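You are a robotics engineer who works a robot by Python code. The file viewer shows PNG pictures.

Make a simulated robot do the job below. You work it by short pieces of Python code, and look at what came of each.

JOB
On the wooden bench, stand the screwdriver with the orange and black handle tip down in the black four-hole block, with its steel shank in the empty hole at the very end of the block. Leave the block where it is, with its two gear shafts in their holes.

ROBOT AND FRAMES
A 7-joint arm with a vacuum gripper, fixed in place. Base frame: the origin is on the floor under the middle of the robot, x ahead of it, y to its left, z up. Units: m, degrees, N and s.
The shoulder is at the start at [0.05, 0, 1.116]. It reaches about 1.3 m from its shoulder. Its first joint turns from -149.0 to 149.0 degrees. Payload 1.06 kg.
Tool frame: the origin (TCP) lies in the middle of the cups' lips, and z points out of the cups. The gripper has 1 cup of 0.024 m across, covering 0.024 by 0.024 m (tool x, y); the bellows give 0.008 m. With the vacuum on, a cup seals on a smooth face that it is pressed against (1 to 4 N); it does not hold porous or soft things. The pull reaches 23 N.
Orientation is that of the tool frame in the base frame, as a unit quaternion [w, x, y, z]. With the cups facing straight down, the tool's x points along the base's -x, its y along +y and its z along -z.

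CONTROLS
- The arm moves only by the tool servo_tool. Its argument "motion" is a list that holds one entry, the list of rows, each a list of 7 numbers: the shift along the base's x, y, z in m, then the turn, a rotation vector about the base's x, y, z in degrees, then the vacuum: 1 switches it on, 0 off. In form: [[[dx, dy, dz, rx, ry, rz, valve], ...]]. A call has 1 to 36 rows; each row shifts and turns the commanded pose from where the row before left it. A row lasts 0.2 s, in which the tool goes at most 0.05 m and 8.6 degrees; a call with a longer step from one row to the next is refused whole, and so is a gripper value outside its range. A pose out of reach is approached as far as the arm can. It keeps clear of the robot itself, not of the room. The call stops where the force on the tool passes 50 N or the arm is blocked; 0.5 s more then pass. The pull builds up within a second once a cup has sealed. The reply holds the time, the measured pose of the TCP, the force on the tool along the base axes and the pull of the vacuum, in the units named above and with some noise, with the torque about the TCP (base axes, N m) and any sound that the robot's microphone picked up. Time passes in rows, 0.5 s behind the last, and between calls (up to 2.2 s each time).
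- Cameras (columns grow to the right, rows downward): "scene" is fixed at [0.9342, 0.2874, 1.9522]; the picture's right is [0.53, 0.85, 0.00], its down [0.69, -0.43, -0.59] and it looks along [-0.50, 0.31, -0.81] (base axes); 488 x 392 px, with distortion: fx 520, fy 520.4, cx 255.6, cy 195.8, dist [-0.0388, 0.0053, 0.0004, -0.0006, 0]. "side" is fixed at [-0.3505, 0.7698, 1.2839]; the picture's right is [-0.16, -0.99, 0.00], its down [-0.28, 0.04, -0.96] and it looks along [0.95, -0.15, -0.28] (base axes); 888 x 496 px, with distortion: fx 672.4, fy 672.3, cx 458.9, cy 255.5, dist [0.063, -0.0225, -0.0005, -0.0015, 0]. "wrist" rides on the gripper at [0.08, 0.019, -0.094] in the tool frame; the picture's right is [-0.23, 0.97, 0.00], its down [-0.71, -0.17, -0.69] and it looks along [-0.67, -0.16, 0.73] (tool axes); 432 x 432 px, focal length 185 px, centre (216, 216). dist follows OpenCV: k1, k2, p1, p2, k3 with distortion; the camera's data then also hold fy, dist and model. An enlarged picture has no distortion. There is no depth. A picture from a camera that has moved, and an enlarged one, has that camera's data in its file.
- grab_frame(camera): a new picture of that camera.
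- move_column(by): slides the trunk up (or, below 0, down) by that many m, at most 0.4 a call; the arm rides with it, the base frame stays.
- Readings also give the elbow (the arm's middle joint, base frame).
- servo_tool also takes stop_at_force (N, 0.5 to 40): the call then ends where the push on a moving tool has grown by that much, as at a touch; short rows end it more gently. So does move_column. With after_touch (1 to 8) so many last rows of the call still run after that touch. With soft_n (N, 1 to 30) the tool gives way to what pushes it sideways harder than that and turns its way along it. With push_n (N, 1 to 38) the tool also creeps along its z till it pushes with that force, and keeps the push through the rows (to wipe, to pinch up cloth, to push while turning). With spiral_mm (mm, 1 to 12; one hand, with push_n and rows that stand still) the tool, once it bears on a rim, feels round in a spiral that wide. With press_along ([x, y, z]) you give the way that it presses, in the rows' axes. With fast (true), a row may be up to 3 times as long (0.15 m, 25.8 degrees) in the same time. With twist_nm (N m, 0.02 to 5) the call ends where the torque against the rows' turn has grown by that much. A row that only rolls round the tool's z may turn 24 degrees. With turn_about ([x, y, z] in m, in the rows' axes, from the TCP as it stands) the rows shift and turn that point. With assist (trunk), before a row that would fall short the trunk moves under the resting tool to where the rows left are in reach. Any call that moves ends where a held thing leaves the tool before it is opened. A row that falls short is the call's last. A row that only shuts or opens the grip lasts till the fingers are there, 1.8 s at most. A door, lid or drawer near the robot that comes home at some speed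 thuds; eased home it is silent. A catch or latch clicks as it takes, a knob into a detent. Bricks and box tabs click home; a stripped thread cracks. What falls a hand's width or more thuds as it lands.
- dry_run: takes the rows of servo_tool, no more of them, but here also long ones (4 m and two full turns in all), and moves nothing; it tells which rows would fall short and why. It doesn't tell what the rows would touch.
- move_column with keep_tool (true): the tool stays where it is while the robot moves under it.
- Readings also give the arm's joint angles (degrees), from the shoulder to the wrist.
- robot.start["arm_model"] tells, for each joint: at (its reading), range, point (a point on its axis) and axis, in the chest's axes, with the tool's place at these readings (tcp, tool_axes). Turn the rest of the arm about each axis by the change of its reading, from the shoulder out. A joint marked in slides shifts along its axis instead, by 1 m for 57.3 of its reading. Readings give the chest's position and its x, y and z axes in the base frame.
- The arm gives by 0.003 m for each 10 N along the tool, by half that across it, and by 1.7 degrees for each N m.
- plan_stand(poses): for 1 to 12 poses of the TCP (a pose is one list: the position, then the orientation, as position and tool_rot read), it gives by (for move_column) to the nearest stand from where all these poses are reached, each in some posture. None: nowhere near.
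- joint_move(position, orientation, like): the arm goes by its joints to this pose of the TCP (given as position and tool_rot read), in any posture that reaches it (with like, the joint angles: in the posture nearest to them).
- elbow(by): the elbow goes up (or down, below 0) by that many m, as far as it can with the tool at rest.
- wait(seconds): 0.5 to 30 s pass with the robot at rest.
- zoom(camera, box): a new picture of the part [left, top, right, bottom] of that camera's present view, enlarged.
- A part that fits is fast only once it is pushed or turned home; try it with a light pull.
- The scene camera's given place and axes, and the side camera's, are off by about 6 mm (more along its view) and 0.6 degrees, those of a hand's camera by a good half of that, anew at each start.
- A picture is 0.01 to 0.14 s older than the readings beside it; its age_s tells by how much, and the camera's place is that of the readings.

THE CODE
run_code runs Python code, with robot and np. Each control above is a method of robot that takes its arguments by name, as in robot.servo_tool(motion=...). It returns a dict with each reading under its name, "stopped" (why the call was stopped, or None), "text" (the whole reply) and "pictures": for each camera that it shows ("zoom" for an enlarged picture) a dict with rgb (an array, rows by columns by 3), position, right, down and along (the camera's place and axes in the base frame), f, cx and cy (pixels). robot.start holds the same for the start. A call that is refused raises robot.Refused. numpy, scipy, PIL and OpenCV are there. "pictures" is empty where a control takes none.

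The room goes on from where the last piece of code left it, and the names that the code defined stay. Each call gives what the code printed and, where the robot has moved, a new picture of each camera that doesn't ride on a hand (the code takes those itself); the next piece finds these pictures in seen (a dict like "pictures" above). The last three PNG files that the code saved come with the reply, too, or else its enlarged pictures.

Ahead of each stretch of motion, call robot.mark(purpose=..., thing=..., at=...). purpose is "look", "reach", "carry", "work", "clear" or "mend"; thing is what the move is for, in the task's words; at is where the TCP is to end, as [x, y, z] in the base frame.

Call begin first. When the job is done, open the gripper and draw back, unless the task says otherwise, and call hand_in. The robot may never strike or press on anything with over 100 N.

Request:
begin()

```text
The code runs in /workdir/runs/start0.
clock: 0.0
position: [0.3383, 0.8753, 1.1831]
tool_rot: [-0.001, 0.0, 1.0, -0.001]
ft_force: [-0.6, 0.0, -0.3]
torque: [-0.02, 0.0, -0.03]
pull: 0.2
joint angles: [-71.7, 105.8, 15.0, 12.4, 0.0, -105.8, 71.7]
elbow: [0.307, 0.7855, 1.3492]
trunk travel left (down, up): [-0.611, 0.099]
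chest position: [-0.0008, 0.0008, 1.117]
chest axes: [[1.0, 0.0004, 0.0], [-0.0004, 1.0, -0.0002], [0.0, 0.0002, 1.0]]
at 0 s; pictures: scene, side
```

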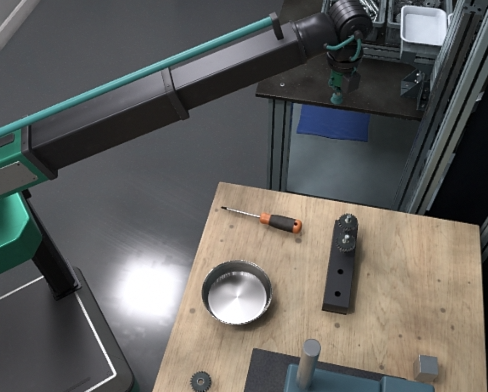

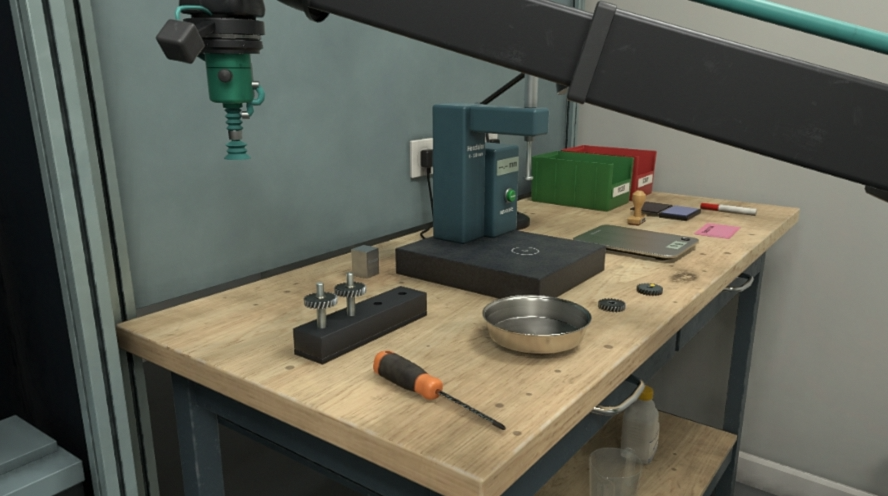

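```python
from PIL import Image
import json
print({k:v for k,v in robot.start.items() if k not in('pictures','text')})
for k,p in robot.start['pictures'].items(): print(k,{a:b for a,b in p.items() if a!='rgb'})
def sv(p,n): Image.fromarray(np.array(p['rgb'],dtype=np.uint8)).save(n)
Z={}
def zm(name,cam,box):
    r=robot.zoom(camera=cam,box=box); p=r['pictures']['zoom']; Z[name]=p; sv(p,name+'.png'); print(name,p['rgb'].shape,{a:b for a,b in p.items() if a!='rgb'}); return p
zm('sc_sd','scene',[212,170,312,270]);
zm('si_sd','side',[360,310,520,470]);
zm('sc_bl','scene',[285,205,400,320]);
```

```text
{'stopped': None, 'clock': 0.0, 'position': [0.3383, 0.8753, 1.1831], 'tool_rot': [-0.001, 0.0, 1.0, -0.001], 'ft_force': [-0.6, 0.0, -0.3], 'torque': [-0.02, 0.0, -0.03], 'pull': 0.2, 'joint angles': [-71.7, 105.8, 15.0, 12.4, 0.0, -105.8, 71.7], 'elbow': [0.307, 0.7855, 1.3492], 'trunk travel left (down, up)': [-0.611, 0.099], 'chest position': [-0.0008, 0.0008, 1.117], 'chest axes': [[1.0, 0.0004, 0.0], [-0.0004, 1.0, -0.0002], [0.0, 0.0002, 1.0]], 'arm_model': {'at': [-71.7, 105.77, 14.98, 12.44, 0.0, -105.77, 71.67], 'range': [[-147.0, 147.0], [38.0, 138.0], [0.0, 18.0], [0.0, 18.0], [-164.0, 164.0], [-115.0, 115.0], [-172.0, 172.0]], 'point': [[0.05, -0.0002, -0.1299], [0.0501, -0.0002, 0.0001], [0.2379, 0.5675, 0.1691], [0.3095, 0.7841, 0.2336], [0.3095, 0.7841, 0.2336], [0.3398, 0.8754, 0.2608], [0.3398, 0.8755, 0.1958]], 'axis': [[0.0, 0.0002, -1.0], [0.9494, -0.3141, -0.0001], [0.3023, 0.9136, 0.272], [0.3023, 0.9136, 0.272], [0.3023, 0.9136, 0.272], [0.9494, -0.3141, -0.0001], [0.0, 0.0002, -1.0]], 'slides': [False, False, True, True, False, False, False], 'tcp': [0.3398, 0.8755, 0.0678], 'tool_axes': [[-1.0, -0.0004, 0.0], [-0.0004, 1.0, 0.0002], [0.0, 0.0002, -1.0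]]}}
scene {'position': array([0.9342, 0.2874, 1.9522]), 'right': array([0.5313, 0.8472, 0.    ]), 'down': array([ 0.6857, -0.43  , -0.5873]), 'along': array([-0.4976,  0.312 , -0.8094]), 'f': 520.0, 'cx': 255.6, 'cy': 195.8, 'fy': 520.4, 'dist': array([-0.0388,  0.0053,  0.0004, -0.0006,  0.    ]), 'model': 'radial', 'age_s': 0.041}
wrist {'position': array([0.2601, 0.8952, 1.2778]), 'right': array([0.234 , 0.9722, 0.0014]), 'down': array([ 0.7083, -0.1715,  0.6848]), 'along': array([ 0.666 , -0.1593, -0.7288]), 'f': 185.3, 'cx': 216.0, 'cy': 216.0, 'age_s': 0.045}
side {'position': array([-0.3505,  0.7698,  1.2839]), 'right': array([-0.1571, -0.9876,  0.    ]), 'down': array([-0.2754,  0.0438, -0.9603]), 'along': array([ 0.9484, -0.1509, -0.2789]), 'f': 672.4, 'cx': 458.9, 'cy': 255.5, 'fy': 672.3, 'dist': array([ 0.063 , -0.0225, -0.0005, -0.0015,  0.    ]), 'model': 'radial', 'age_s': 0.073}
sc_sd (392, 488, 3) {'position': array([0.9342, 0.2874, 1.9522]), 'right': array([0.5313, 0.8472, 0.    ]), 'down': array([ 0.6857, -0.43  , -0.5873]), 'along': array([-0.4976,  0.312 , -0.8094]), 'f': 2036.8, 'cx': 218.7, 'cy': 100.8, 'age_s': 0.041}
si_sd (498, 888, 3) {'position': array([-0.3505,  0.7698,  1.2839]), 'right': array([-0.1571, -0.9876,  0.    ]), 'down': array([-0.2754,  0.0438, -0.9603]), 'along': array([ 0.9484, -0.1509, -0.2789]), 'f': 2108.4, 'cx': 502.8, 'cy': -170.8, 'age_s': 0.073}
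sc_bl (392, 488, 3) {'position': array([0.9342, 0.2874, 1.9522]), 'right': array([0.5313, 0.8472, 0.    ]), 'down': array([ 0.6857, -0.43  , -0.5873]), 'along': array([-0.4976,  0.312 , -0.8094]), 'f': 1763.0, 'cx': -52.2, 'cy': -31.3, 'age_s': 0.041}
at 0 s; pictures: sc_sd.png, si_sd.png, sc_bl.png
```

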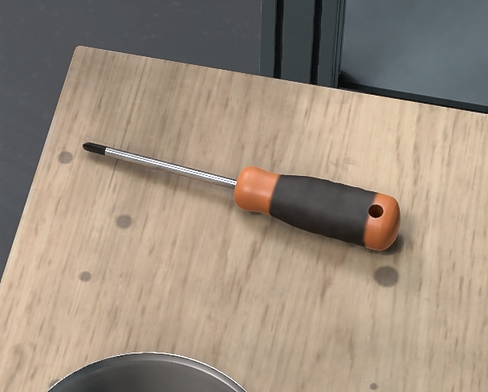

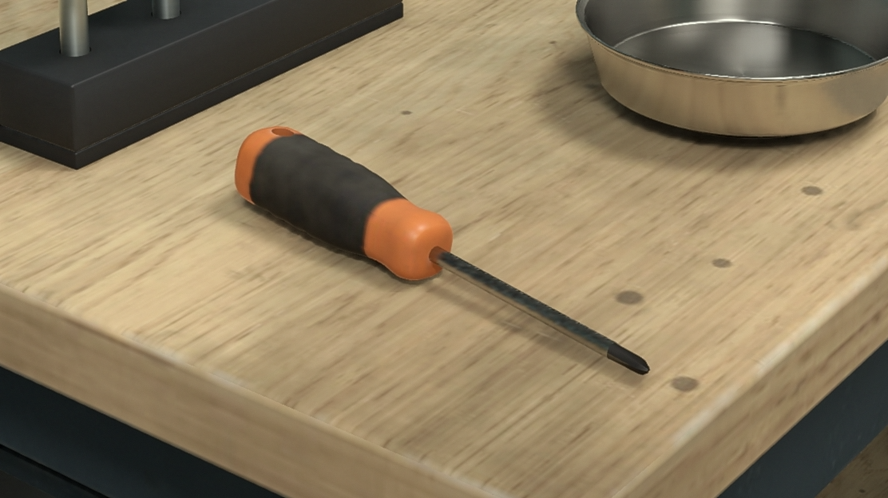

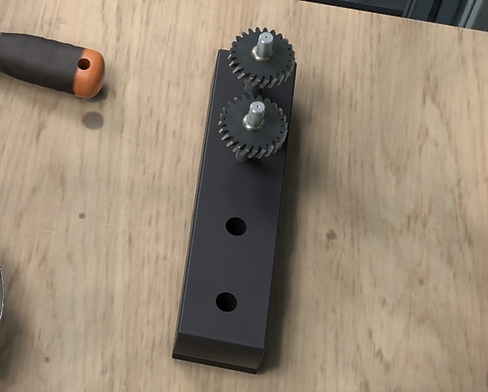

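```python
zm('si_bl','side',[285,265,435,365]);
zm('si_sd2','side',[365,345,515,435]);
r=robot.grab_frame(camera='wrist'); W0=r['pictures']['wrist']; sv(W0,'w0.png')
```

```text
si_bl (498, 888, 3) {'position': array([-0.3505,  0.7698,  1.2839]), 'right': array([-0.1571, -0.9876,  0.    ]), 'down': array([-0.2754,  0.0438, -0.9603]), 'along': array([ 0.9484, -0.1509, -0.2789]), 'f': 3355.6, 'cx': 935.1, 'cy': -47.3, 'age_s': 0.073}
si_sd2 (498, 888, 3) {'position': array([-0.3505,  0.7698,  1.2839]), 'right': array([-0.1571, -0.9876,  0.    ]), 'down': array([-0.2754,  0.0438, -0.9603]), 'along': array([ 0.9484, -0.1509, -0.2789]), 'f': 3744.1, 'cx': 548.6, 'cy': -497.5, 'age_s': 0.073}
at 0 s; pictures: si_bl.png, si_sd2.png, w0.png
```

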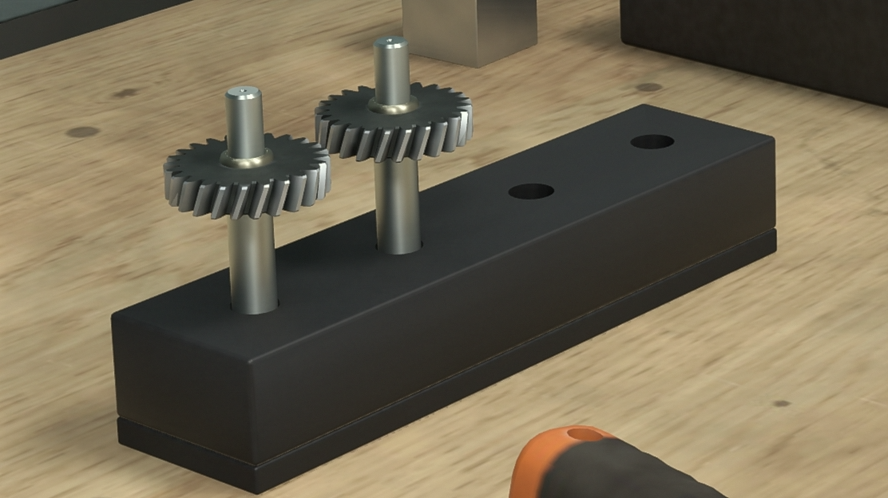

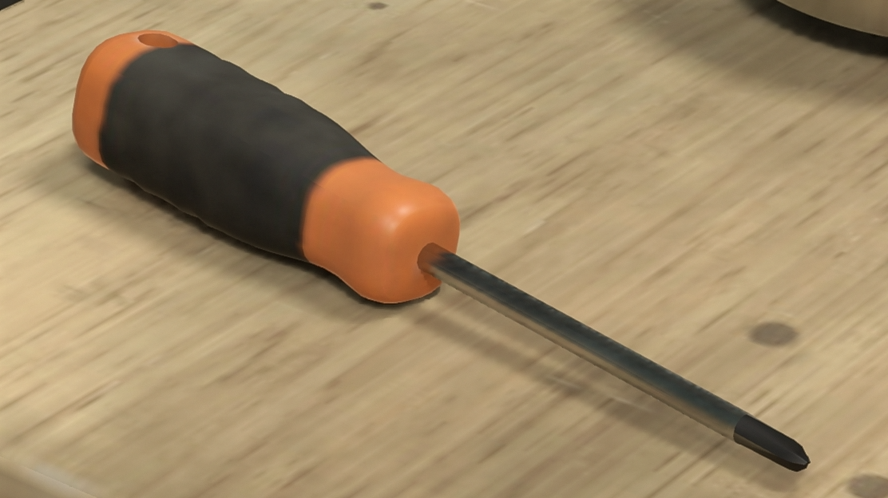

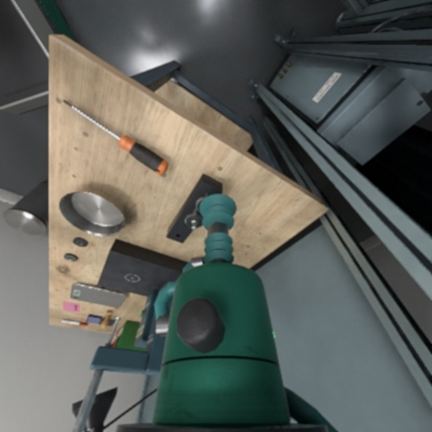

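```python
def ray(p,u,v):
    d=np.array(p['along'])+np.array(p['right'])*(u-p['cx'])/p['f']+np.array(p['down'])*(v-p['cy'])/p.get('fy',p['f'])
    return np.array(p['position']),d/np.linalg.norm(d)
def tri(*rs):
    A=np.zeros((3,3));b=np.zeros(3)
    for o,d in rs:
        M=np.eye(3)-np.outer(d,d);A+=M;b+=M@o
    x=np.linalg.solve(A,b)
    return x,[float(np.linalg.norm(np.cross(x-o,d))) for o,d in rs]
def proj(p,x):
    d=np.array(x)-p['position'];z=d@p['along']
    return np.array([p['cx']+p['f']*(d@p['right'])/z,p['cy']+p.get('fy',p['f'])*(d@p['down'])/z])
np.set_printoptions(precision=4,suppress=True)
pts={'tip':(('sc_sd',83,146),('si_sd2',808,463)),
'tipband':(('sc_sd',105.5,151),('si_sd2',740,427)),
'neck':(('sc_sd',237,184),('si_sd2',428,257)),
'hang':(('sc_sd',376,211),('si_sd2',158,39)),
'hole4':(('sc_bl',226.5,301.5),('si_bl',652,142)),
'hole3':(('sc_bl',236,226.5),('si_bl',531.5,191)),
'sh2':(('sc_bl',257,106),('si_bl',390,40)),
'sh1':(('sc_bl',266.5,37.5),('si_bl',243,91)),
'knot1':(('sc_sd',65.5,157.5),('si_sd',684,384)),
'knot2':(('sc_sd',124,221.5),('si_sd',629,297.5)),
'knot3':(('sc_sd',85,276.5),('si_sd',721,263)),
}
for k,v in pts.items():
    print(k,*tri(*[ray(Z[n],a,b) for n,a,b in v]))
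zm('w_sd','wrist',[50,75,180,205]);zm('w_bl','wrist',[155,165,235,245]);
zm('sc_sd2','scene',[248,195,310,250]);
```

```text
tip [0.2752 0.6104 0.9022] [0.00904869957450726, 0.009048699574507484]
tipband [0.287  0.6206 0.904 ] [0.009764597067541533, 0.009764597067541575]
neck [0.354  0.6744 0.9102] [0.009096159138355068, 0.00909615913835525]
hang [0.4253 0.7266 0.9313] [0.008811580038347033, 0.008811580038347085]
hole4 [0.6219 0.6963 0.939 ] [0.0069325289728759286, 0.006932528972875865]
hole3 [0.5831 0.7342 0.9389] [0.00754957973644252, 0.007549579736442282]
sh2 [0.5427 0.7723 0.9995] [0.008162666253513027, 0.008162666253513024]
sh1 [0.5042 0.8104 0.9991] [0.008485339507246939, 0.008485339507247157]
knot1 [0.2737 0.5982 0.8967] [0.009009939903494173, 0.009009939903494212]
knot2 [0.3343 0.6047 0.8975] [0.00869289366930939, 0.008692893669309486]
knot3 [0.3559 0.5643 0.8975] [0.008242393335469719, 0.0082423933354698]
w_sd (432, 432, 3) {'position': array([0.2601, 0.8952, 1.2778]), 'right': array([0.234 , 0.9722, 0.0014]), 'down': array([ 0.7083, -0.1715,  0.6848]), 'along': array([ 0.666 , -0.1593, -0.7288]), 'f': 615.6, 'cx': 551.6, 'cy': 468.6, 'age_s': 0.045}
w_bl (432, 432, 3) {'position': array([0.2601, 0.8952, 1.2778]), 'right': array([0.234 , 0.9722, 0.0014]), 'down': array([ 0.7083, -0.1715,  0.6848]), 'along': array([ 0.666 , -0.1593, -0.7288]), 'f': 1000.4, 'cx': 329.4, 'cy': 275.4, 'age_s': 0.045}
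sc_sd2 (392, 488, 3) {'position': array([0.9342, 0.2874, 1.9522]), 'right': array([0.5313, 0.8472, 0.    ]), 'down': array([ 0.6857, -0.43  , -0.5873]), 'along': array([-0.4976,  0.312 , -0.8094]), 'f': 3706.6, 'cx': 77.0, 'cy': 5.4, 'age_s': 0.041}
at 0 s; pictures: w_sd.png, w_bl.png, sc_sd2.png
```

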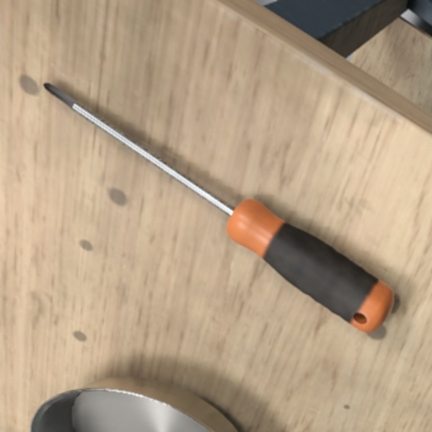

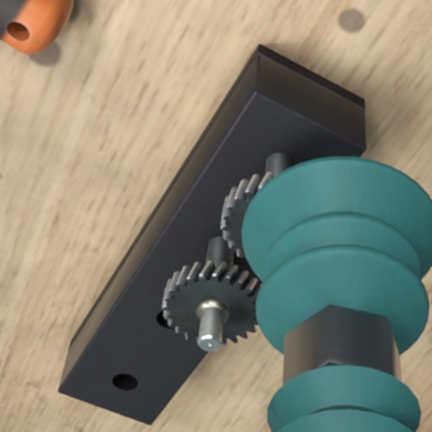

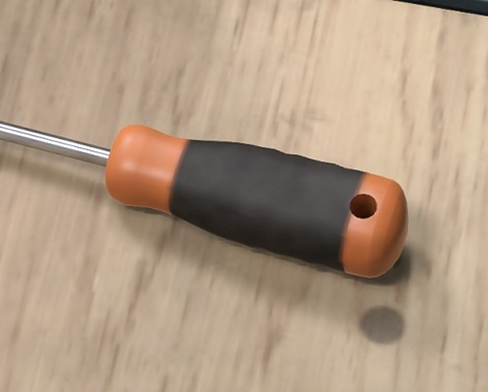

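```python
zm('si_cup','side',[165,95,313,178]);
zm('sc_cup','scene',[297,55,378,120]);
zm('w_cup','wrist',[180,180,252,252]);
P0=np.array(robot.start['position'])
for n in ['si_cup','sc_cup','w_cup']: print(n,proj(Z[n],P0))
```

```text
si_cup (498, 888, 3) {'position': array([-0.3505,  0.7698,  1.2839]), 'right': array([-0.1571, -0.9876,  0.    ]), 'down': array([-0.2754,  0.0438, -0.9603]), 'along': array([ 0.9484, -0.1509, -0.2789]), 'f': 4042.6, 'cx': 1750.7, 'cy': 957.8, 'age_s': 0.073}
sc_cup (392, 488, 3) {'position': array([0.9342, 0.2874, 1.9522]), 'right': array([0.5313, 0.8472, 0.    ]), 'down': array([ 0.6857, -0.43  , -0.5873]), 'along': array([-0.4976,  0.312 , -0.8094]), 'f': 3104.2, 'cx': -247.4, 'cy': 844.4, 'age_s': 0.041}
w_cup (432, 432, 3) {'position': array([0.2601, 0.8952, 1.2778]), 'right': array([0.234 , 0.9722, 0.0014]), 'down': array([ 0.7083, -0.1715,  0.6848]), 'along': array([ 0.666 , -0.1593, -0.7288]), 'f': 1111.5, 'cx': 216.0, 'cy': 216.0, 'age_s': 0.045}
si_cup [460.3611 421.523 ]
sc_cup [263.5605 253.9068]
w_cup [205.4407 161.8989]
at 0 s; pictures: si_cup.png, sc_cup.png, w_cup.png
```

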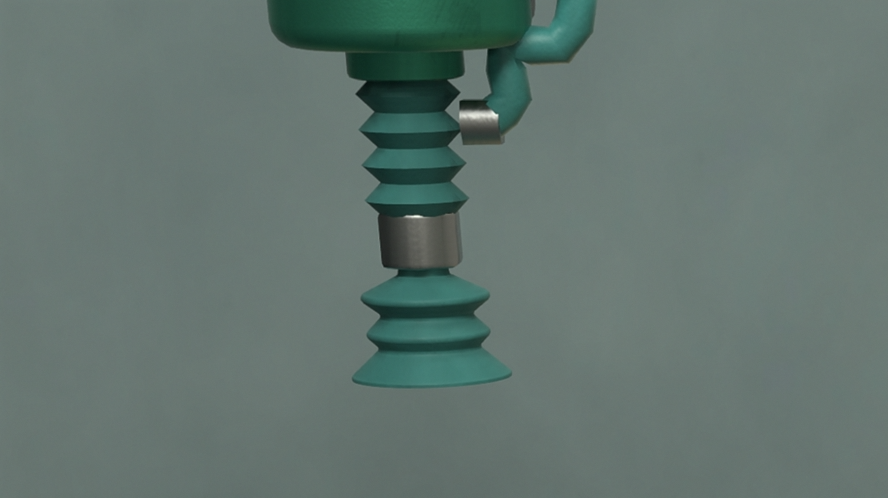

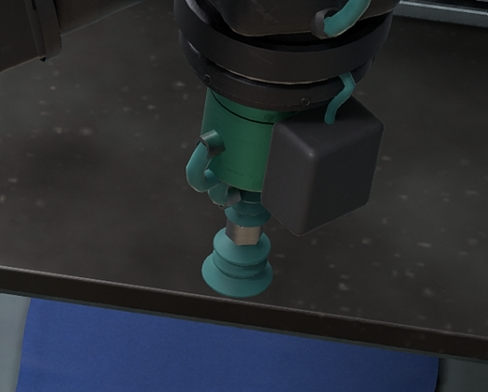

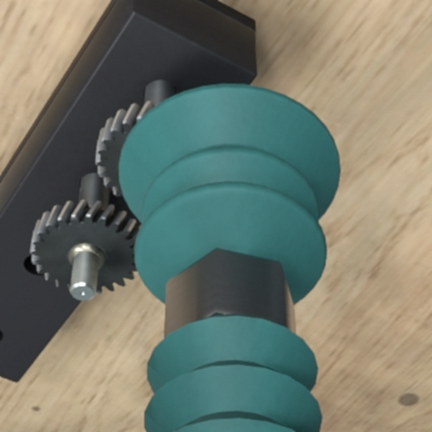

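```python
zm('sc_a','scene',[170,290,300,392]);
zm('si_a','side',[540,250,720,352]);
zm('w_a','wrist',[45,190,145,290]);
```

```text
sc_a (392, 488, 3) {'position': array([0.9342, 0.2874, 1.9522]), 'right': array([0.5313, 0.8472, 0.    ]), 'down': array([ 0.6857, -0.43  , -0.5873]), 'along': array([-0.4976,  0.312 , -0.8094]), 'f': 1940.0, 'cx': 321.1, 'cy': -347.8, 'age_s': 0.041}
si_a (498, 888, 3) {'position': array([-0.3505,  0.7698,  1.2839]), 'right': array([-0.1571, -0.9876,  0.    ]), 'down': array([-0.2754,  0.0438, -0.9603]), 'along': array([ 0.9484, -0.1509, -0.2789]), 'f': 3291.0, 'cx': -388.8, 'cy': 26.7, 'age_s': 0.073}
w_a (432, 432, 3) {'position': array([0.2601, 0.8952, 1.2778]), 'right': array([0.234 , 0.9722, 0.0014]), 'down': array([ 0.7083, -0.1715,  0.6848]), 'along': array([ 0.666 , -0.1593, -0.7288]), 'f': 800.3, 'cx': 738.7, 'cy': 112.3, 'age_s': 0.045}
at 0 s; pictures: sc_a.png, si_a.png, w_a.png
```

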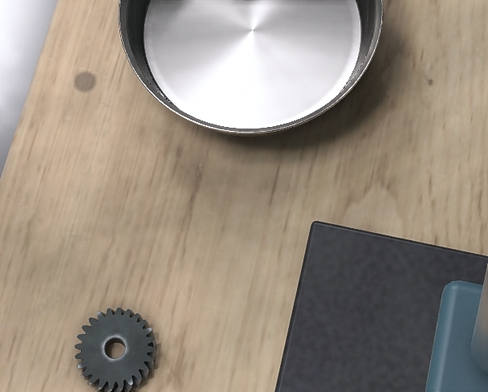

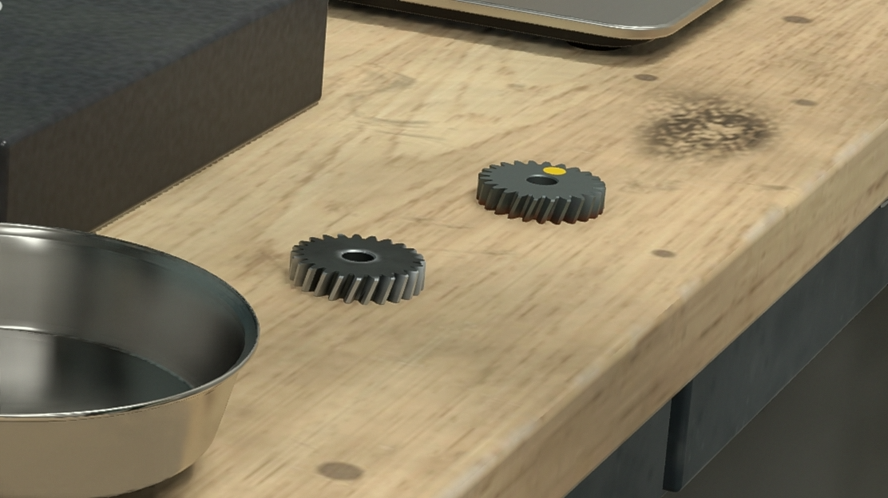

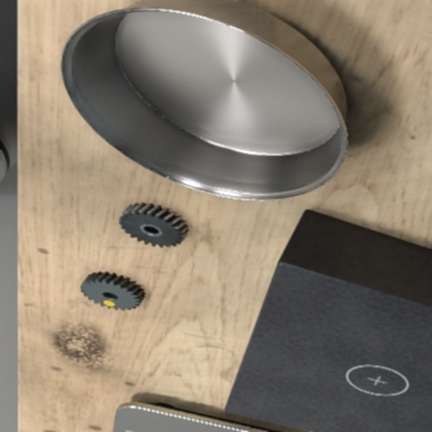

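```python
zm('sc_b','scene',[350,195,488,306]);
zm('si_b','side',[105,270,305,382]);
zm('w_b','wrist',[205,140,335,270]);
```

```text
sc_b (392, 488, 3) {'position': array([0.9342, 0.2874, 1.9522]), 'right': array([0.5313, 0.8472, 0.    ]), 'down': array([ 0.6857, -0.43  , -0.5873]), 'along': array([-0.4976,  0.312 , -0.8094]), 'f': 1810.2, 'cx': -329.2, 'cy': 3.8, 'age_s': 0.041}
si_b (498, 888, 3) {'position': array([-0.3505,  0.7698,  1.2839]), 'right': array([-0.1571, -0.9876,  0.    ]), 'down': array([-0.2754,  0.0438, -0.9603]), 'along': array([ 0.9484, -0.1509, -0.2789]), 'f': 3006.7, 'cx': 1563.4, 'cy': -64.3, 'age_s': 0.073}
w_b (432, 432, 3) {'position': array([0.2601, 0.8952, 1.2778]), 'right': array([0.234 , 0.9722, 0.0014]), 'down': array([ 0.7083, -0.1715,  0.6848]), 'along': array([ 0.666 , -0.1593, -0.7288]), 'f': 615.6, 'cx': 36.6, 'cy': 252.6, 'age_s': 0.045}
at 0 s; pictures: sc_b.png, si_b.png, w_b.png
```

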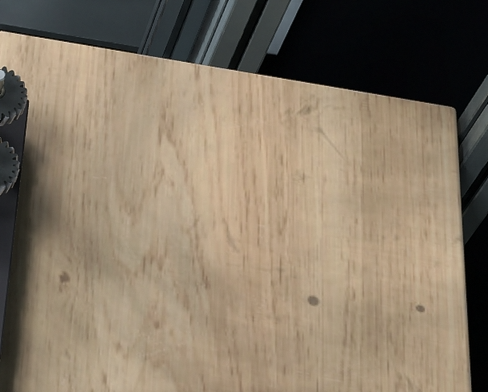

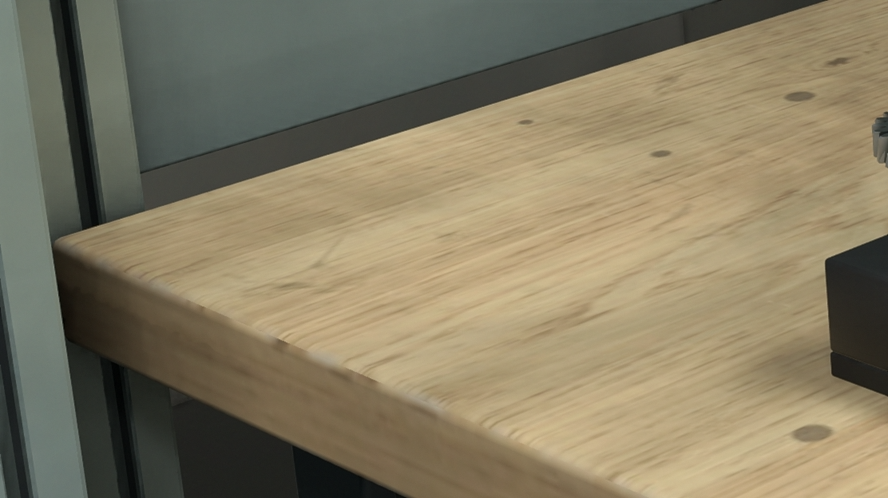

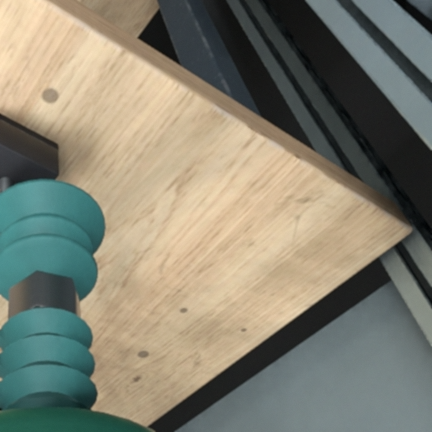

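```python
from scipy.optimize import least_squares
from scipy.spatial.transform import Rotation as Rot
def qR(q): return Rot.from_quat([q[1],q[2],q[3],q[0]])
def Rq(R):
    q=R.as_quat(); return [float(q[3]),float(q[0]),float(q[1]),float(q[2])]
def camof(n): return {'sc':0,'si':1,'w_':2}[n[:2]]
def corr(n,C):
    p=Z[n]; c=C[camof(n)]
    M=np.array([p['right'],p['down'],p['along']]).T
    M2=M@Rot.from_rotvec(c[3:]).as_matrix()
    q=dict(p); q['position']=np.array(p['position'])+M@c[:3]; q['right'],q['down'],q['along']=M2.T
    return q
obs={'tip':[('sc_sd',83,146),('si_sd2',808,463),('w_sd',44.5,85.5)],
'tipband':[('sc_sd',105.5,151),('si_sd2',744,429),('w_sd',74,105.5)],
'hang':[('sc_sd2',363,206),('si_sd2',158,39),('w_sd',360,318.5)],
'hole4':[('sc_bl',226.5,301.5),('si_bl',652,142),('w_bl',124.5,382)],
'hole3':[('sc_bl',236,226.5),('si_bl',531.5,191)],
'sh2':[('sc_bl',257,106),('si_bl',390,40),('w_bl',209.5,344)],
'sh1':[('sc_bl',266.5,37.5),('si_bl',243,91)],
'knot1':[('sc_sd',65.5,157.5),('si_sd',684,384),('w_sd',29,85)],
'knot2':[('sc_sd',124,221.5),('si_sd',629,297.5),('w_sd',117.5,197)],
'knot3':[('sc_sd',85,276.5),('si_sd',721,263),('w_sd',86,245)],
'knot4':[('si_sd',812,190.5),('w_sd',79.5,336)],
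'knot5':[('sc_sd',373.5,386.5),('si_sd',406,112.5),('w_sd',346.5,406.5)],
'knot6':[('sc_a',85,81.5),('si_a',340,471)],
'knot7':[('sc_b',313,300.5),('si_b',660,153.5),('w_b',183.5,310)],
'knot8':[('sc_b',420,308.5),('si_b',526,122),('w_b',243.5,329.5)],
'knot9':[('si_b',812,433),('w_b',50,95.5)],
'knot10':[('si_b',799.5,96),('w_b',143.5,354)],
'knot11':[('si_a',663,253.5),('w_a',42.5,251.5)],
'gear':[('sc_a',114.5,348),('si_a',357.5,256),('w_a',151,230)],
'gear2':[('si_a',541.5,180.5),('w_a',110,295.5)],
}
known=[('si_cup',432,377,P0),('sc_cup',237,271,P0),('w_cup',230,168,P0)]
def BA(obs,known,verbose=True):
    names=list(obs)
    X0=np.array([tri(*[ray(Z[n],a,b) for n,a,b in obs[k]])[0] for k in names])
    def res(x):
        C=x[:18].reshape(3,6); zb=x[18]; X=x[19:].reshape(-1,3); r=[]
        cams={}
        def g(n):
            if n not in cams: cams[n]=corr(n,C)
            return cams[n]
        for k,Xi in zip(names,X):
            for n,a,b in obs[k]: r+=list((proj(g(n),Xi)-[a,b])/1.2)
            if k.startswith('knot'): r.append((Xi[2]-zb)/0.0003)
        for n,a,b,P in known: r+=list((proj(g(n),P)-[a,b])/3)
        for i,s in enumerate([1,1,.6]):
            r+=list(C[i,:3]/(np.array([.005,.005,.008])*s))+list(C[i,3:]/(np.radians(.5)*s))
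        return np.array(r)
    s=least_squares(res,np.r_[np.zeros(18),0.9,X0.ravel()],x_scale=0.001)
    C=s.x[:18].reshape(3,6); X=dict(zip(names,s.x[19:].reshape(-1,3)))
    cov=np.linalg.inv(s.jac.T@s.jac); sd=np.sqrt(np.diag(cov))
    if verbose:
        print('cost',s.cost,'zb',s.x[18],sd[18]); print(C[:,:3],np.degrees(C[:,3:]))
        for i,k in enumerate(names): print(k,X[k],sd[19+3*i:22+3*i],[np.round(proj(corr(n,C),X[k])-[a,b],1).tolist() for n,a,b in obs[k]])
        for n,a,b,P in known: print(n,proj(corr(n,C),P)-[a,b])
    return C,X,s.x[18]
C,X,zb=BA(obs,known)
```

```text
cost 6.188695332567023 zb 0.8977060808715407 0.0018521790217936938
[[-0.002  -0.0011  0.0033]
 [ 0.0051  0.0044  0.0015]
 [-0.0028 -0.     -0.0011]] [[ 0.3723  0.5033  0.6838]
 [-0.1105 -0.0265 -0.3417]
 [ 0.3036  0.0487 -0.1443]]
tip [0.2678 0.6154 0.9029] [0.0015 0.0016 0.0018] [[0.1, 0.4], [-0.1, -0.0], [-0.3, -0.1]]
tipband [0.2793 0.6253 0.9044] [0.0015 0.0016 0.0018] [[0.5, -0.6], [0.5, -0.1], [0.8, -0.4]]
hang [0.4206 0.7298 0.9296] [0.0013 0.001  0.0017] [[-0.1, 0.0], [-0.1, 0.0], [-0.1, 0.1]]
hole4 [0.6172 0.6983 0.9359] [0.0021 0.0015 0.0017] [[-0.5, 0.3], [-0.0, -0.4], [0.4, -0.5]]
hole3 [0.5789 0.7365 0.9359] [0.0019 0.0013 0.0017] [[-0.3, 0.2], [-0.1, -0.0]]
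sh2 [0.5398 0.775  0.9964] [0.0016 0.001  0.0013] [[0.5, -0.1], [0.0, 0.0], [-0.3, -0.1]]
sh1 [0.5018 0.8131 0.9962] [0.0016 0.0008 0.0013] [[-0.0, 0.0], [-0.0, -0.0]]
knot1 [0.2659 0.6035 0.8977] [0.0015 0.0017 0.0019] [[0.2, -0.0], [-0.1, -0.0], [-0.4, 0.1]]
knot2 [0.3268 0.6093 0.8977] [0.0015 0.0017 0.0019] [[0.1, 0.0], [0.1, -0.0], [0.0, -0.1]]
knot3 [0.3476 0.5692 0.8977] [0.0016 0.0019 0.0019] [[0.3, -0.2], [0.1, 0.1], [-0.2, 0.3]]
knot4 [0.4023 0.5169 0.8977] [0.0018 0.0022 0.0019] [[-0.1, 0.1], [-0.1, 0.2]]
knot5 [0.503  0.6717 0.8977] [0.0017 0.0015 0.0019] [[0.1, -0.2], [0.1, 0.0], [0.0, 0.3]]
knot6 [0.4658 0.4254 0.8978] [0.002  0.0027 0.0019] [[-0.3, 0.2], [-0.2, 0.2]]
knot7 [0.7051 0.9264 0.8977] [0.0025 0.0014 0.0019] [[0.1, -0.0], [0.2, 0.1], [0.3, -0.1]]
knot8 [0.7466 0.9799 0.8977] [0.0027 0.0016 0.0019] [[-0.1, 0.1], [-0.1, -0.1], [-0.0, -0.1]]
knot9 [0.4629 0.8537 0.8977] [0.0014 0.0007 0.0019] [[0.1, 0.1], [0.2, 0.0]]
knot10 [0.7622 0.8823 0.8977] [0.0032 0.0015 0.0019] [[-0.1, -0.1], [-0.2, -0.0]]
knot11 [0.6211 0.2523 0.8977] [0.0032 0.004  0.0019] [[0.1, -0.1], [0.2, -0.2]]
gear [0.6102 0.3648 0.9066] [0.0025 0.0032 0.0019] [[-0.1, -0.0], [-0.1, 0.1], [-0.0, 0.3]]
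gear2 [0.6741 0.2726 0.9065] [0.0036 0.004  0.0022] [[-0.1, 0.1], [-0.1, 0.2]]
si_cup [-0.6575  0.722 ]
sc_cup [-1.7755 -0.1762]
w_cup [-0.51    0.5033]
at 0 s; pictures: none, as the robot has not moved
```

```python
import cv2
neck,e=tri(*[ray(corr(n,C),a,b) for n,a,b in [('sc_sd2',109,158),('si_sd2',430,258),('w_sd',233.5,213)]]); print(neck,e)
tip=X['tip']; ax=neck-tip; print(np.linalg.norm(ax)); ax/=np.linalg.norm(ax); print(ax,np.degrees(np.arcsin(ax[2])),np.degrees(np.arctan2(ax[1],ax[0])))
lat=np.cross([0,0,1],ax);lat/=np.linalg.norm(lat);up=np.cross(ax,lat)
d=X['hang']-tip; print('hang',d@ax,d@lat,d@up)
zm('w_sd2','wrist',[112,125,174,187]); zm('si_sd3','side',[335,335,483,418]);
# rectified views: plane through the axis, facing each camera
outs=[]
for n in ['sc_sd2','si_sd3','w_sd2']:
    p=corr(n,C); c=tip+ax*0.15; v=p['position']-c; v-=ax*(v@ax); v/=np.linalg.norm(v); s=np.cross(v,ax)
    print(n,'view angle from up toward lat',np.degrees(np.arctan2(v@lat,v@up)),'s',s@lat,s@up)
    A,B=np.meshgrid(np.arange(0.08,0.22,0.0002),np.arange(0.025,-0.025,-0.0002))
    Pn=tip+A[...,None]*ax+B[...,None]*s-p['position']
    z=Pn@p['along'];U=p['cx']+p['f']*(Pn@p['right'])/z-.5;V=p['cy']+p['f']*(Pn@p['down'])/z-.5
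    im=cv2.remap(np.array(p['rgb'],np.uint8),U.astype('f4'),V.astype('f4'),cv2.INTER_CUBIC)
    im[125,::3]=[0,255,0]
    for k in (25,75,175,225): im[k,::6]=[0,255,255]
    for k in range(0,700,50): im[::6,k]=[0,255,255]
    outs.append(im)
Image.fromarray(np.vstack(outs)).save('rect.png')
```

```text
[0.3482 0.6779 0.9092] [0.0003545759789886243, 8.717401424496853e-05, 0.00039810946882184355]
0.10207650469805654
[0.7878 0.6128 0.0622] 3.5648861152828415 37.87758525945449
hang 0.19216876327241608 -0.0034508209612819146 0.014750845913088385
w_sd2 (432, 432, 3) {'position': array([0.2601, 0.8952, 1.2778]), 'right': array([0.234 , 0.9722, 0.0014]), 'down': array([ 0.7083, -0.1715,  0.6848]), 'along': array([ 0.666 , -0.1593, -0.7288]), 'f': 1290.8, 'cx': 724.6, 'cy': 634.1, 'age_s': 0.045}
si_sd3 (498, 888, 3) {'position': array([-0.3505,  0.7698,  1.2839]), 'right': array([-0.1571, -0.9876,  0.    ]), 'down': array([-0.2754,  0.0438, -0.9603]), 'along': array([ 0.9484, -0.1509, -0.2789]), 'f': 4048.3, 'cx': 743.0, 'cy': -477.4, 'age_s': 0.073}
sc_sd2 view angle from up toward lat -33.01156752887325 s 0.8385605928812351 0.5448083443438357
si_sd3 view angle from up toward lat 51.19842495980537 s 0.626625234845651 -0.7793207395255388
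w_sd2 view angle from up toward lat 31.602393618238327 s 0.8517050430924933 -0.5240214876995163
at 0 s; pictures: w_sd2.png, si_sd3.png, rect.png
```

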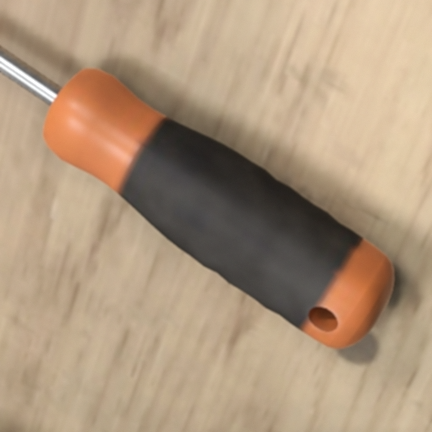

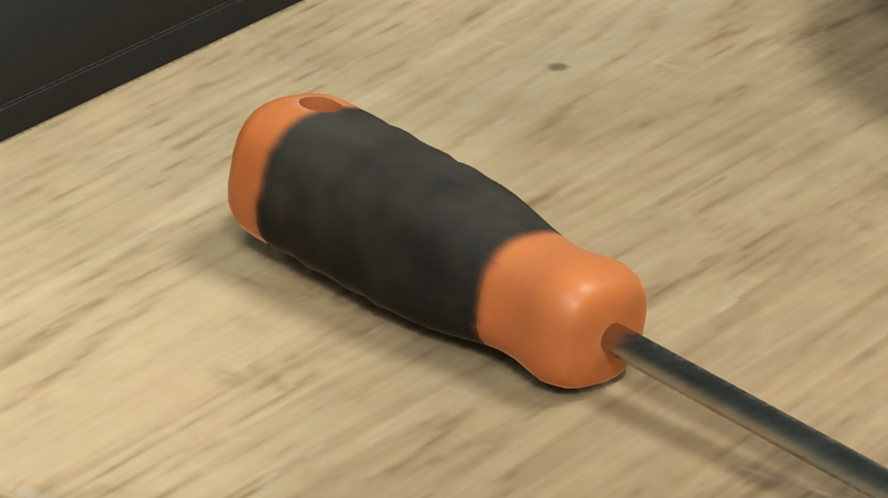

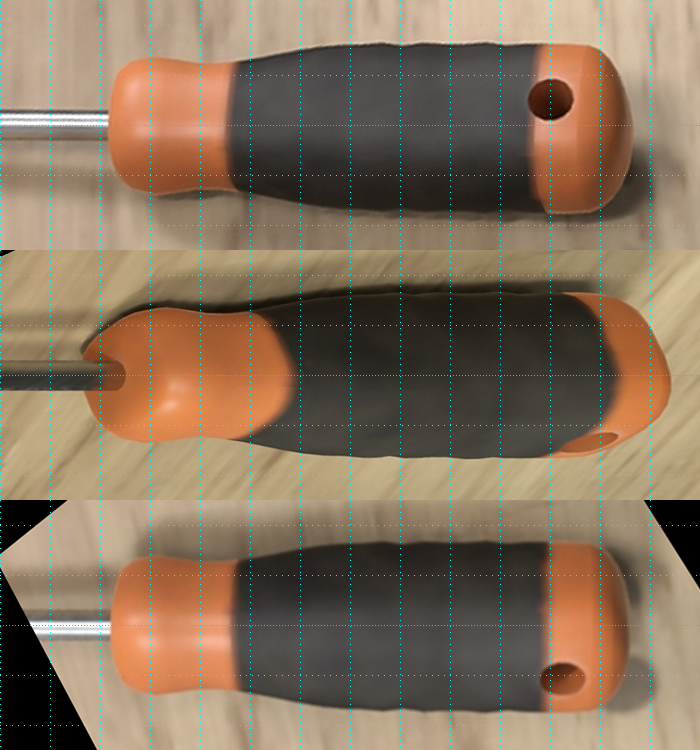

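```python
outs=[]
for s0 in (0.1095,0.127,0.1875):
    p=corr('si_sd3',C)
    A,B=np.meshgrid(np.arange(0.022,-0.022,-0.000125),np.arange(0.022,-0.022,-0.000125))
    Pn=tip+s0*ax+A[...,None]*lat+B[...,None]*up-p['position']
    z=Pn@p['along'];U=p['cx']+p['f']*(Pn@p['right'])/z-.5;V=p['cy']+p['f']*(Pn@p['down'])/z-.5
    im=cv2.remap(np.array(p['rgb'],np.uint8),U.astype('f4'),V.astype('f4'),cv2.INTER_CUBIC)
    im=(255*(im/255.)**0.7).astype(np.uint8)
    for rr in (0.012,0.0165): cv2.circle(im,(176,176),int(rr/0.000125),(0,255,255),1)
    im[176,::3]=[0,255,0];im[::3,176]=[0,255,0]
    outs.append(im)
Image.fromarray(np.hstack(outs)).save('cs.png')
def onz(n,u,v,z):
    o,d=ray(corr(n,C),u,v); return o+d*(z-o[2])/d[2]
zt=X['hole4'][2]
for uv in [(111,314),(251,361),(776,138),(644,104),(630,142),(674.5,142)]: print(onz('si_bl',*uv,zt))
print('bowl',onz('sc_a',251,30,zb+0.002),onz('w_a',234,81,zb+.002))
print('press corner',tri(ray(corr('sc_a',C),314,222),ray(corr('w_a',C),280,262)))
```

```text
[0.5005 0.8505 0.9359]
[0.4634 0.8127 0.9359]
[0.6151 0.6605 0.9359]
[0.6528 0.6981 0.9359]
[0.6177 0.7049 0.9359]
[0.6158 0.6915 0.9359]
bowl [0.4913 0.5228 0.8997] [0.5025 0.5112 0.8997]
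press corner (array([0.6226, 0.4825, 0.9463]), [9.025974689756793e-05, 9.025974689778196e-05])
at 0 s; pictures: cs.png
```

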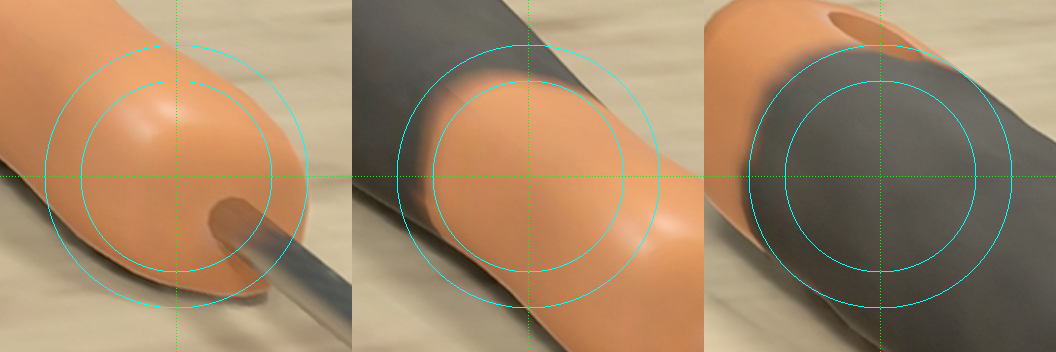

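```python
from scipy.spatial.transform import Slerp
AM=robot.start['arm_model']; chest=np.array(robot.start['chest position'])
def fk(q):
    R=np.eye(3);t=np.zeros(3)
    for i in range(7):
        a=np.array(AM['axis'][i]);p=np.array(AM['point'][i]);dq=np.radians(q[i]-AM['at'][i])
        if AM['slides'][i]: Ri=np.eye(3);ti=a*dq
        else: Ri=Rot.from_rotvec(a*dq).as_matrix();ti=p-Ri@p
        t=R@ti+t;R=R@Ri
    return R@np.array(AM['tcp'])+t+chest,Rot.from_matrix(R@np.array(AM['tool_axes']).T)
def ik(P,R,q0):
    def f(q):
        p,r=fk(q);return np.r_[(p-P)*1000,np.degrees((r*R.inv()).as_rotvec())*5,(q-q0)*0.01]
    return least_squares(f,q0).x
sg=0.157
G=tip+sg*ax+0.016*up-0.0004*lat
Rg=Rot.from_matrix(np.array([lat,ax,-up]).T)
q0=np.array(AM['at']); qg=ik(G,Rg,q0); print(G,qg)
H=X['hole4']
def Rfin(yaw):
    z=np.array([np.cos(np.radians(yaw)),np.sin(np.radians(yaw)),0]);y=np.array([0,0,1.]);return Rot.from_matrix(np.array([np.cross(y,z),y,z]).T)
for yaw in (38,25,15,5):
    Rf=Rfin(yaw);Pf=H+[0,0,sg+0.02]-0.016*Rf.apply([0,0,1]);sl=Slerp([0,1],Rot.concatenate([Rg,Rf]));q=qg
    print(yaw,np.degrees((Rf*Rg.inv()).magnitude()))
    for t in np.linspace(0,1,11)[1:]:
        P=G+(Pf-G)*t;P[2]=G[2]+(Pf[2]-G[2])*np.sin(t*np.pi/2)**.6
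        q=ik(P,sl(t),q)
        if round(t*10)%2==0: print('  ',np.round(q,1))
    print('  in',np.round(ik(Pf-[0,0,0.05],Rf,q),1))
```

```text
[0.3909 0.7106 0.9286] [-64.7016  90.2916   9.7885   7.2485  -1.6143 -87.1209 116.8527]
38 86.43518347096942
   [-63.5  96.4   8.9   6.3  -9.1 -77.6 116.1]
   [-62.1  97.8   8.1   5.5 -16.4 -63.1 117. ]
   [-60.1  96.9   7.5   4.9 -25.3 -46.4 121.1]
   [-57.6  94.    7.2   4.7 -41.8 -28.8 134.1]
   [-54.7  89.6   7.5   5.  -91.2 -16.7 181.2]
  in [ -54.7   85.5    7.6    5.  -104.5  -17.2  195.2]
25 87.20164199452135
   [-64.1  96.3   9.    6.5 -11.3 -78.8 118.8]
   [-63.4  97.7   8.3   5.8 -22.  -66.1 122.9]
   [-62.2  96.7   7.8   5.3 -35.5 -52.2 131.5]
   [-60.5  93.9   7.7   5.2 -56.6 -39.3 149. ]
   [-58.2  89.7   8.1   5.5 -90.5 -33.1 180.6]
  in [-58.2  85.7   8.1   5.6 -96.6 -33.4 187.9]
15 88.83096603696768
   [-64.5  96.3   9.1   6.6 -13.  -79.9 120.7]
   [-64.3  97.6   8.6   6.  -25.7 -68.8 127. ]
   [-63.6  96.6   8.2   5.7 -41.6 -57.4 137.7]
   [-62.3  93.7   8.2   5.7 -63.  -48.2 155.5]
   [-60.4  89.7   8.7   6.2 -90.3 -45.4 180.5]
  in [-60.4  85.8   8.8   6.2 -94.1 -45.5 185.9]
5 91.31130035113152
   [-64.9  96.3   9.2   6.7 -14.5 -81.1 122.6]
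   [-65.1  97.4   8.8   6.3 -29.1 -71.9 130.7]
   [-64.8  96.4   8.7   6.2 -46.3 -63.1 142.7]
   [-63.9  93.6   8.9   6.3 -67.2 -57.3 159.8]
   [-62.1  89.7   9.5   7.  -90.2 -57.1 180.4]
  in [-62.1  86.    9.6   7.1 -92.6 -57.2 184.8]
at 0 s; pictures: none, as the robot has not moved
```

```python
R0=qR(robot.start['tool_rot'])
def align(a,b):
    v=np.cross(a,b);s=np.linalg.norm(v);return Rot.from_rotvec(v/s*np.arctan2(s,a@b)) if s>1e-9 else Rot.identity()
Rg2=align(R0.apply([0,0,1]),-up)*R0
def rows_from(Ps,Rs,valve):
    return [[*map(float,Ps[i+1]-Ps[i]),*map(float,np.degrees((Rs[i+1]*Rs[i].inv()).as_rotvec())),valve] for i in range(len(Ps)-1)]
def bez(cp,t):
    cp=[np.array(c,float) for c in cp]
    while len(cp)>1: cp=[a+(b-a)*t for a,b in zip(cp,cp[1:])]
    return cp[0]
def ease(t): t=np.clip(t,0,1); return t*t*(3-2*t)
def show(r): print({k:v for k,v in r.items() if k not in('pictures','text','chest axes','elbow')})
Ppre=G+0.012*up
N=13;ts=ease(np.linspace(0,1,N+1))
cp=[P0,P0+(Ppre-P0)*[.5,.5,.3],Ppre+0.07*up,Ppre]
sl=Slerp([0,1],Rot.concatenate([R0,Rg2]))
rows=rows_from([bez(cp,t) for t in ts],[sl(t) for t in ts],0)
print(np.round([np.linalg.norm(r[:3]) for r in rows],3))
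d=robot.dry_run(motion=[rows]);print(d['text'])
Rf=Rfin(18)*Rg.inv()*Rg2
print(ik(H+[0,0,sg-0.03]-0.016*Rf.apply([0,0,1]),Rf,np.array([-60,86,8,6,-90,-45,130.])))
```

```text
[0.006 0.016 0.025 0.032 0.036 0.038 0.037 0.034 0.029 0.023 0.016 0.01
 0.004]
every row is in reach
[-59.754   85.7557   8.305    6.305  -94.7313 -41.9207 134.217 ]
at 0 s; pictures: scene, side
```

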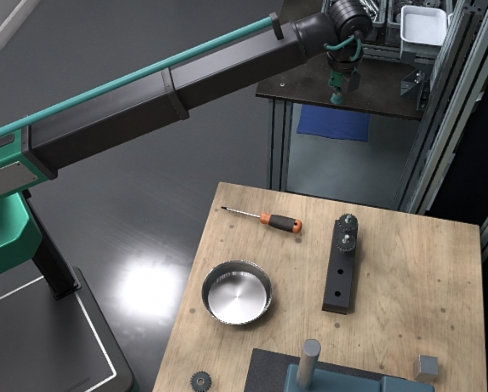

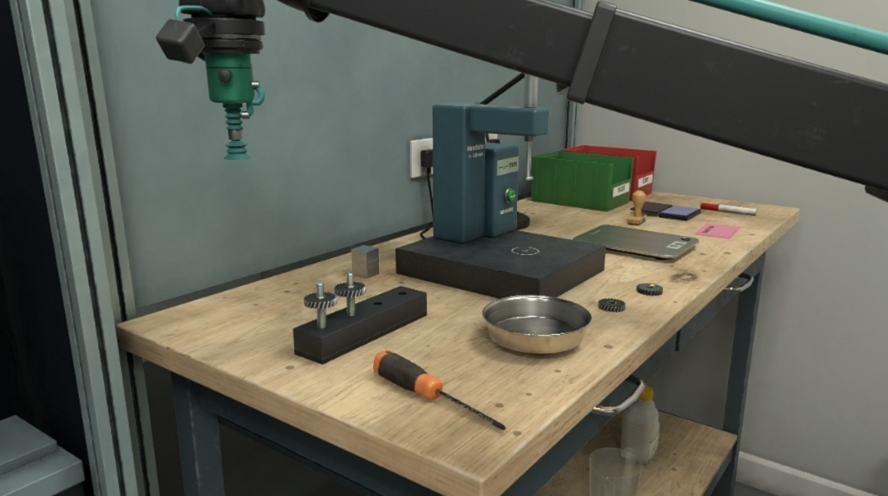

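```python
robot.mark(purpose='reach',thing='screwdriver with the orange and black handle',at=[float(v) for v in G])
r=robot.servo_tool(motion=[rows]);show(r);r1=r
print(Ppre)
zm('sc_g','scene',[245,185,326,250]);zm('si_g','side',[335,315,483,398]);zm('w_g','wrist',[150,140,280,270]);
```

```text
{'stopped': None, 'clock': 3.0, 'position': [0.3925, 0.7104, 0.9427], 'tool_rot': [0.024, 0.0, 0.999, 0.023], 'ft_force': [-0.1, -0.6, -0.3], 'torque': [-0.02, 0.01, 0.03], 'pull': 0.0, 'joint angles': [-64.6, 91.3, 9.7, 7.3, -1.5, -87.8, 64.6], "joints allow a turn about the tool's z of": [100.0, -230.0], 'trunk travel left (down, up)': [-0.611, 0.099], 'chest position': [-0.0007, 0.0008, 1.117]}
[0.3904 0.7102 0.9406]
sc_g (392, 488, 3) {'position': array([0.9342, 0.2874, 1.9522]), 'right': array([0.5313, 0.8472, 0.    ]), 'down': array([ 0.6857, -0.43  , -0.5873]), 'along': array([-0.4976,  0.312 , -0.8094]), 'f': 3130.6, 'cx': 63.6, 'cy': 65.2, 'age_s': 0.064}
si_g (498, 888, 3) {'position': array([-0.3505,  0.7698,  1.2839]), 'right': array([-0.1571, -0.9876,  0.    ]), 'down': array([-0.2754,  0.0438, -0.9603]), 'along': array([ 0.9484, -0.1509, -0.2789]), 'f': 4042.6, 'cx': 742.8, 'cy': -356.7, 'age_s': 0.097}
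w_g (432, 432, 3) {'position': array([0.3081, 0.7247, 1.0325]), 'right': array([0.2314, 0.9713, 0.0549]), 'down': array([ 0.674 , -0.2008,  0.7109]), 'along': array([ 0.7016, -0.1275, -0.7012]), 'f': 615.6, 'cx': 219.3, 'cy': 252.6, 'age_s': 0.035}
at 3 s; pictures: scene, side, sc_g.png, si_g.png, w_g.png
```

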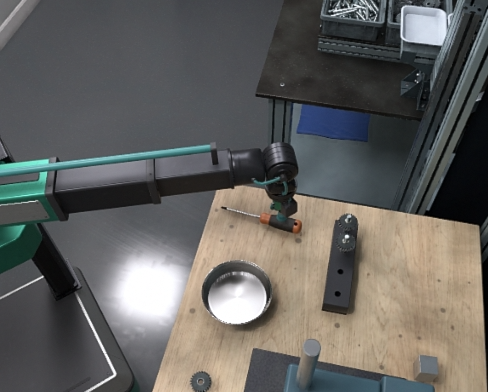

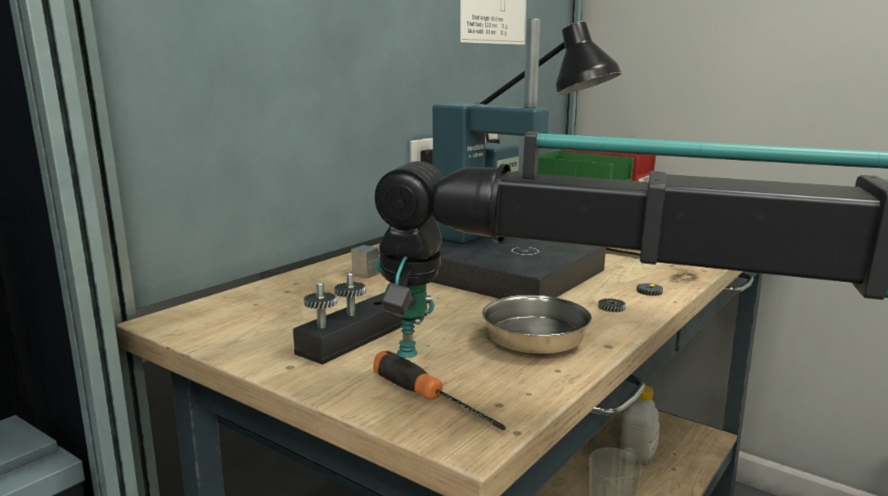

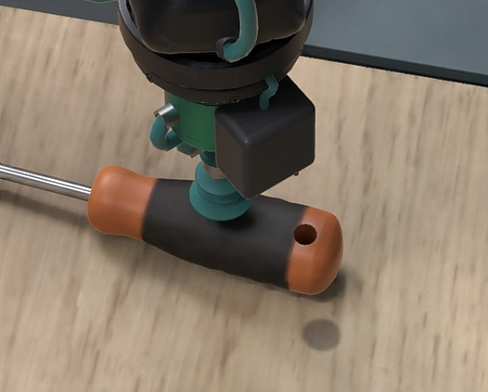

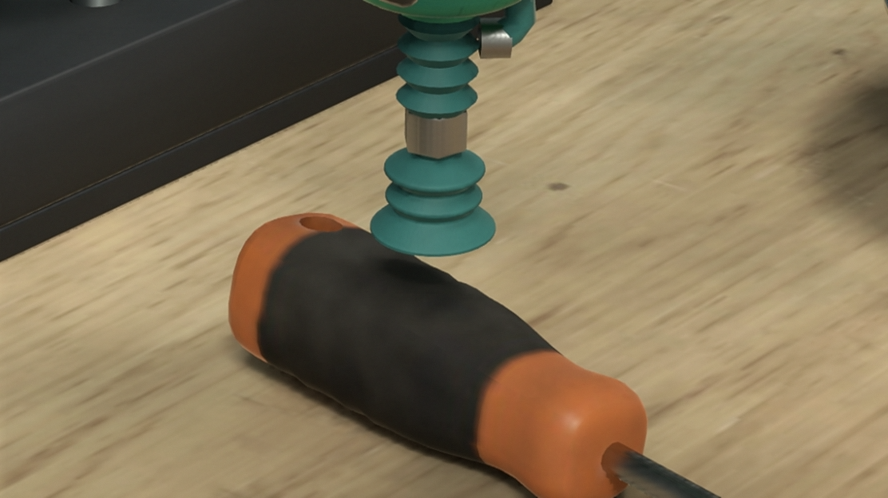

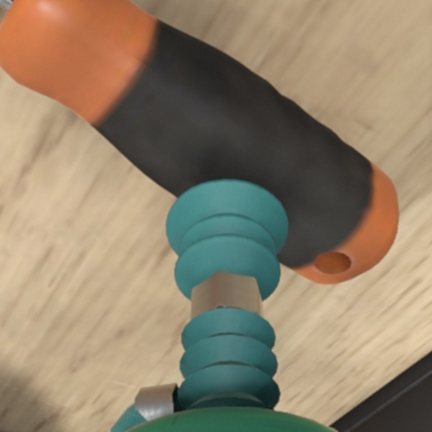

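```python
cup,e=tri(ray(corr('si_g',C),433,228.5),ray(corr('sc_g',C),219.5,197));print(cup,e)
d=cup-tip;print(d@ax,d@lat,d@up)
def overlay(n,curves,scale=2,crop=None):
    p=corr(n,C);im=cv2.resize(np.array(p['rgb'],np.uint8),None,fx=scale,fy=scale,interpolation=cv2.INTER_CUBIC)
    for cv_ in curves:
        for P in cv_:
            u,v=proj(p,P)*scale
            if 0<=u<im.shape[1] and 0<=v<im.shape[0]: cv2.circle(im,(int(u),int(v)),1,(255,0,0),-1)
    if crop: im=im[crop[1]*scale:crop[3]*scale,crop[0]*scale:crop[2]*scale]
    return im
def circ(c,a,b,r,n=36): return [c+r*(a*np.cos(t)+b*np.sin(t)) for t in np.linspace(0,2*np.pi,n,endpoint=False)]
cv_=[circ(cup,ax,lat,0.0125),[tip+ax*s for s in np.arange(0.08,0.21,0.003)],[X['hang']]]
Image.fromarray(np.hstack([overlay('sc_g',cv_,2,(130,110,350,310)),overlay('si_g',cv_,2,(290,150,520,350)),overlay('w_g',cv_,2,(140,100,360,300))])).save('ov.png')
```

```text
[0.393  0.7083 0.9391] [0.00044467410744490697, 0.00044467410744471447]
0.15787860813739066 -0.0034862057328123993 0.026480193698631103
at 3 s; pictures: ov.png
```

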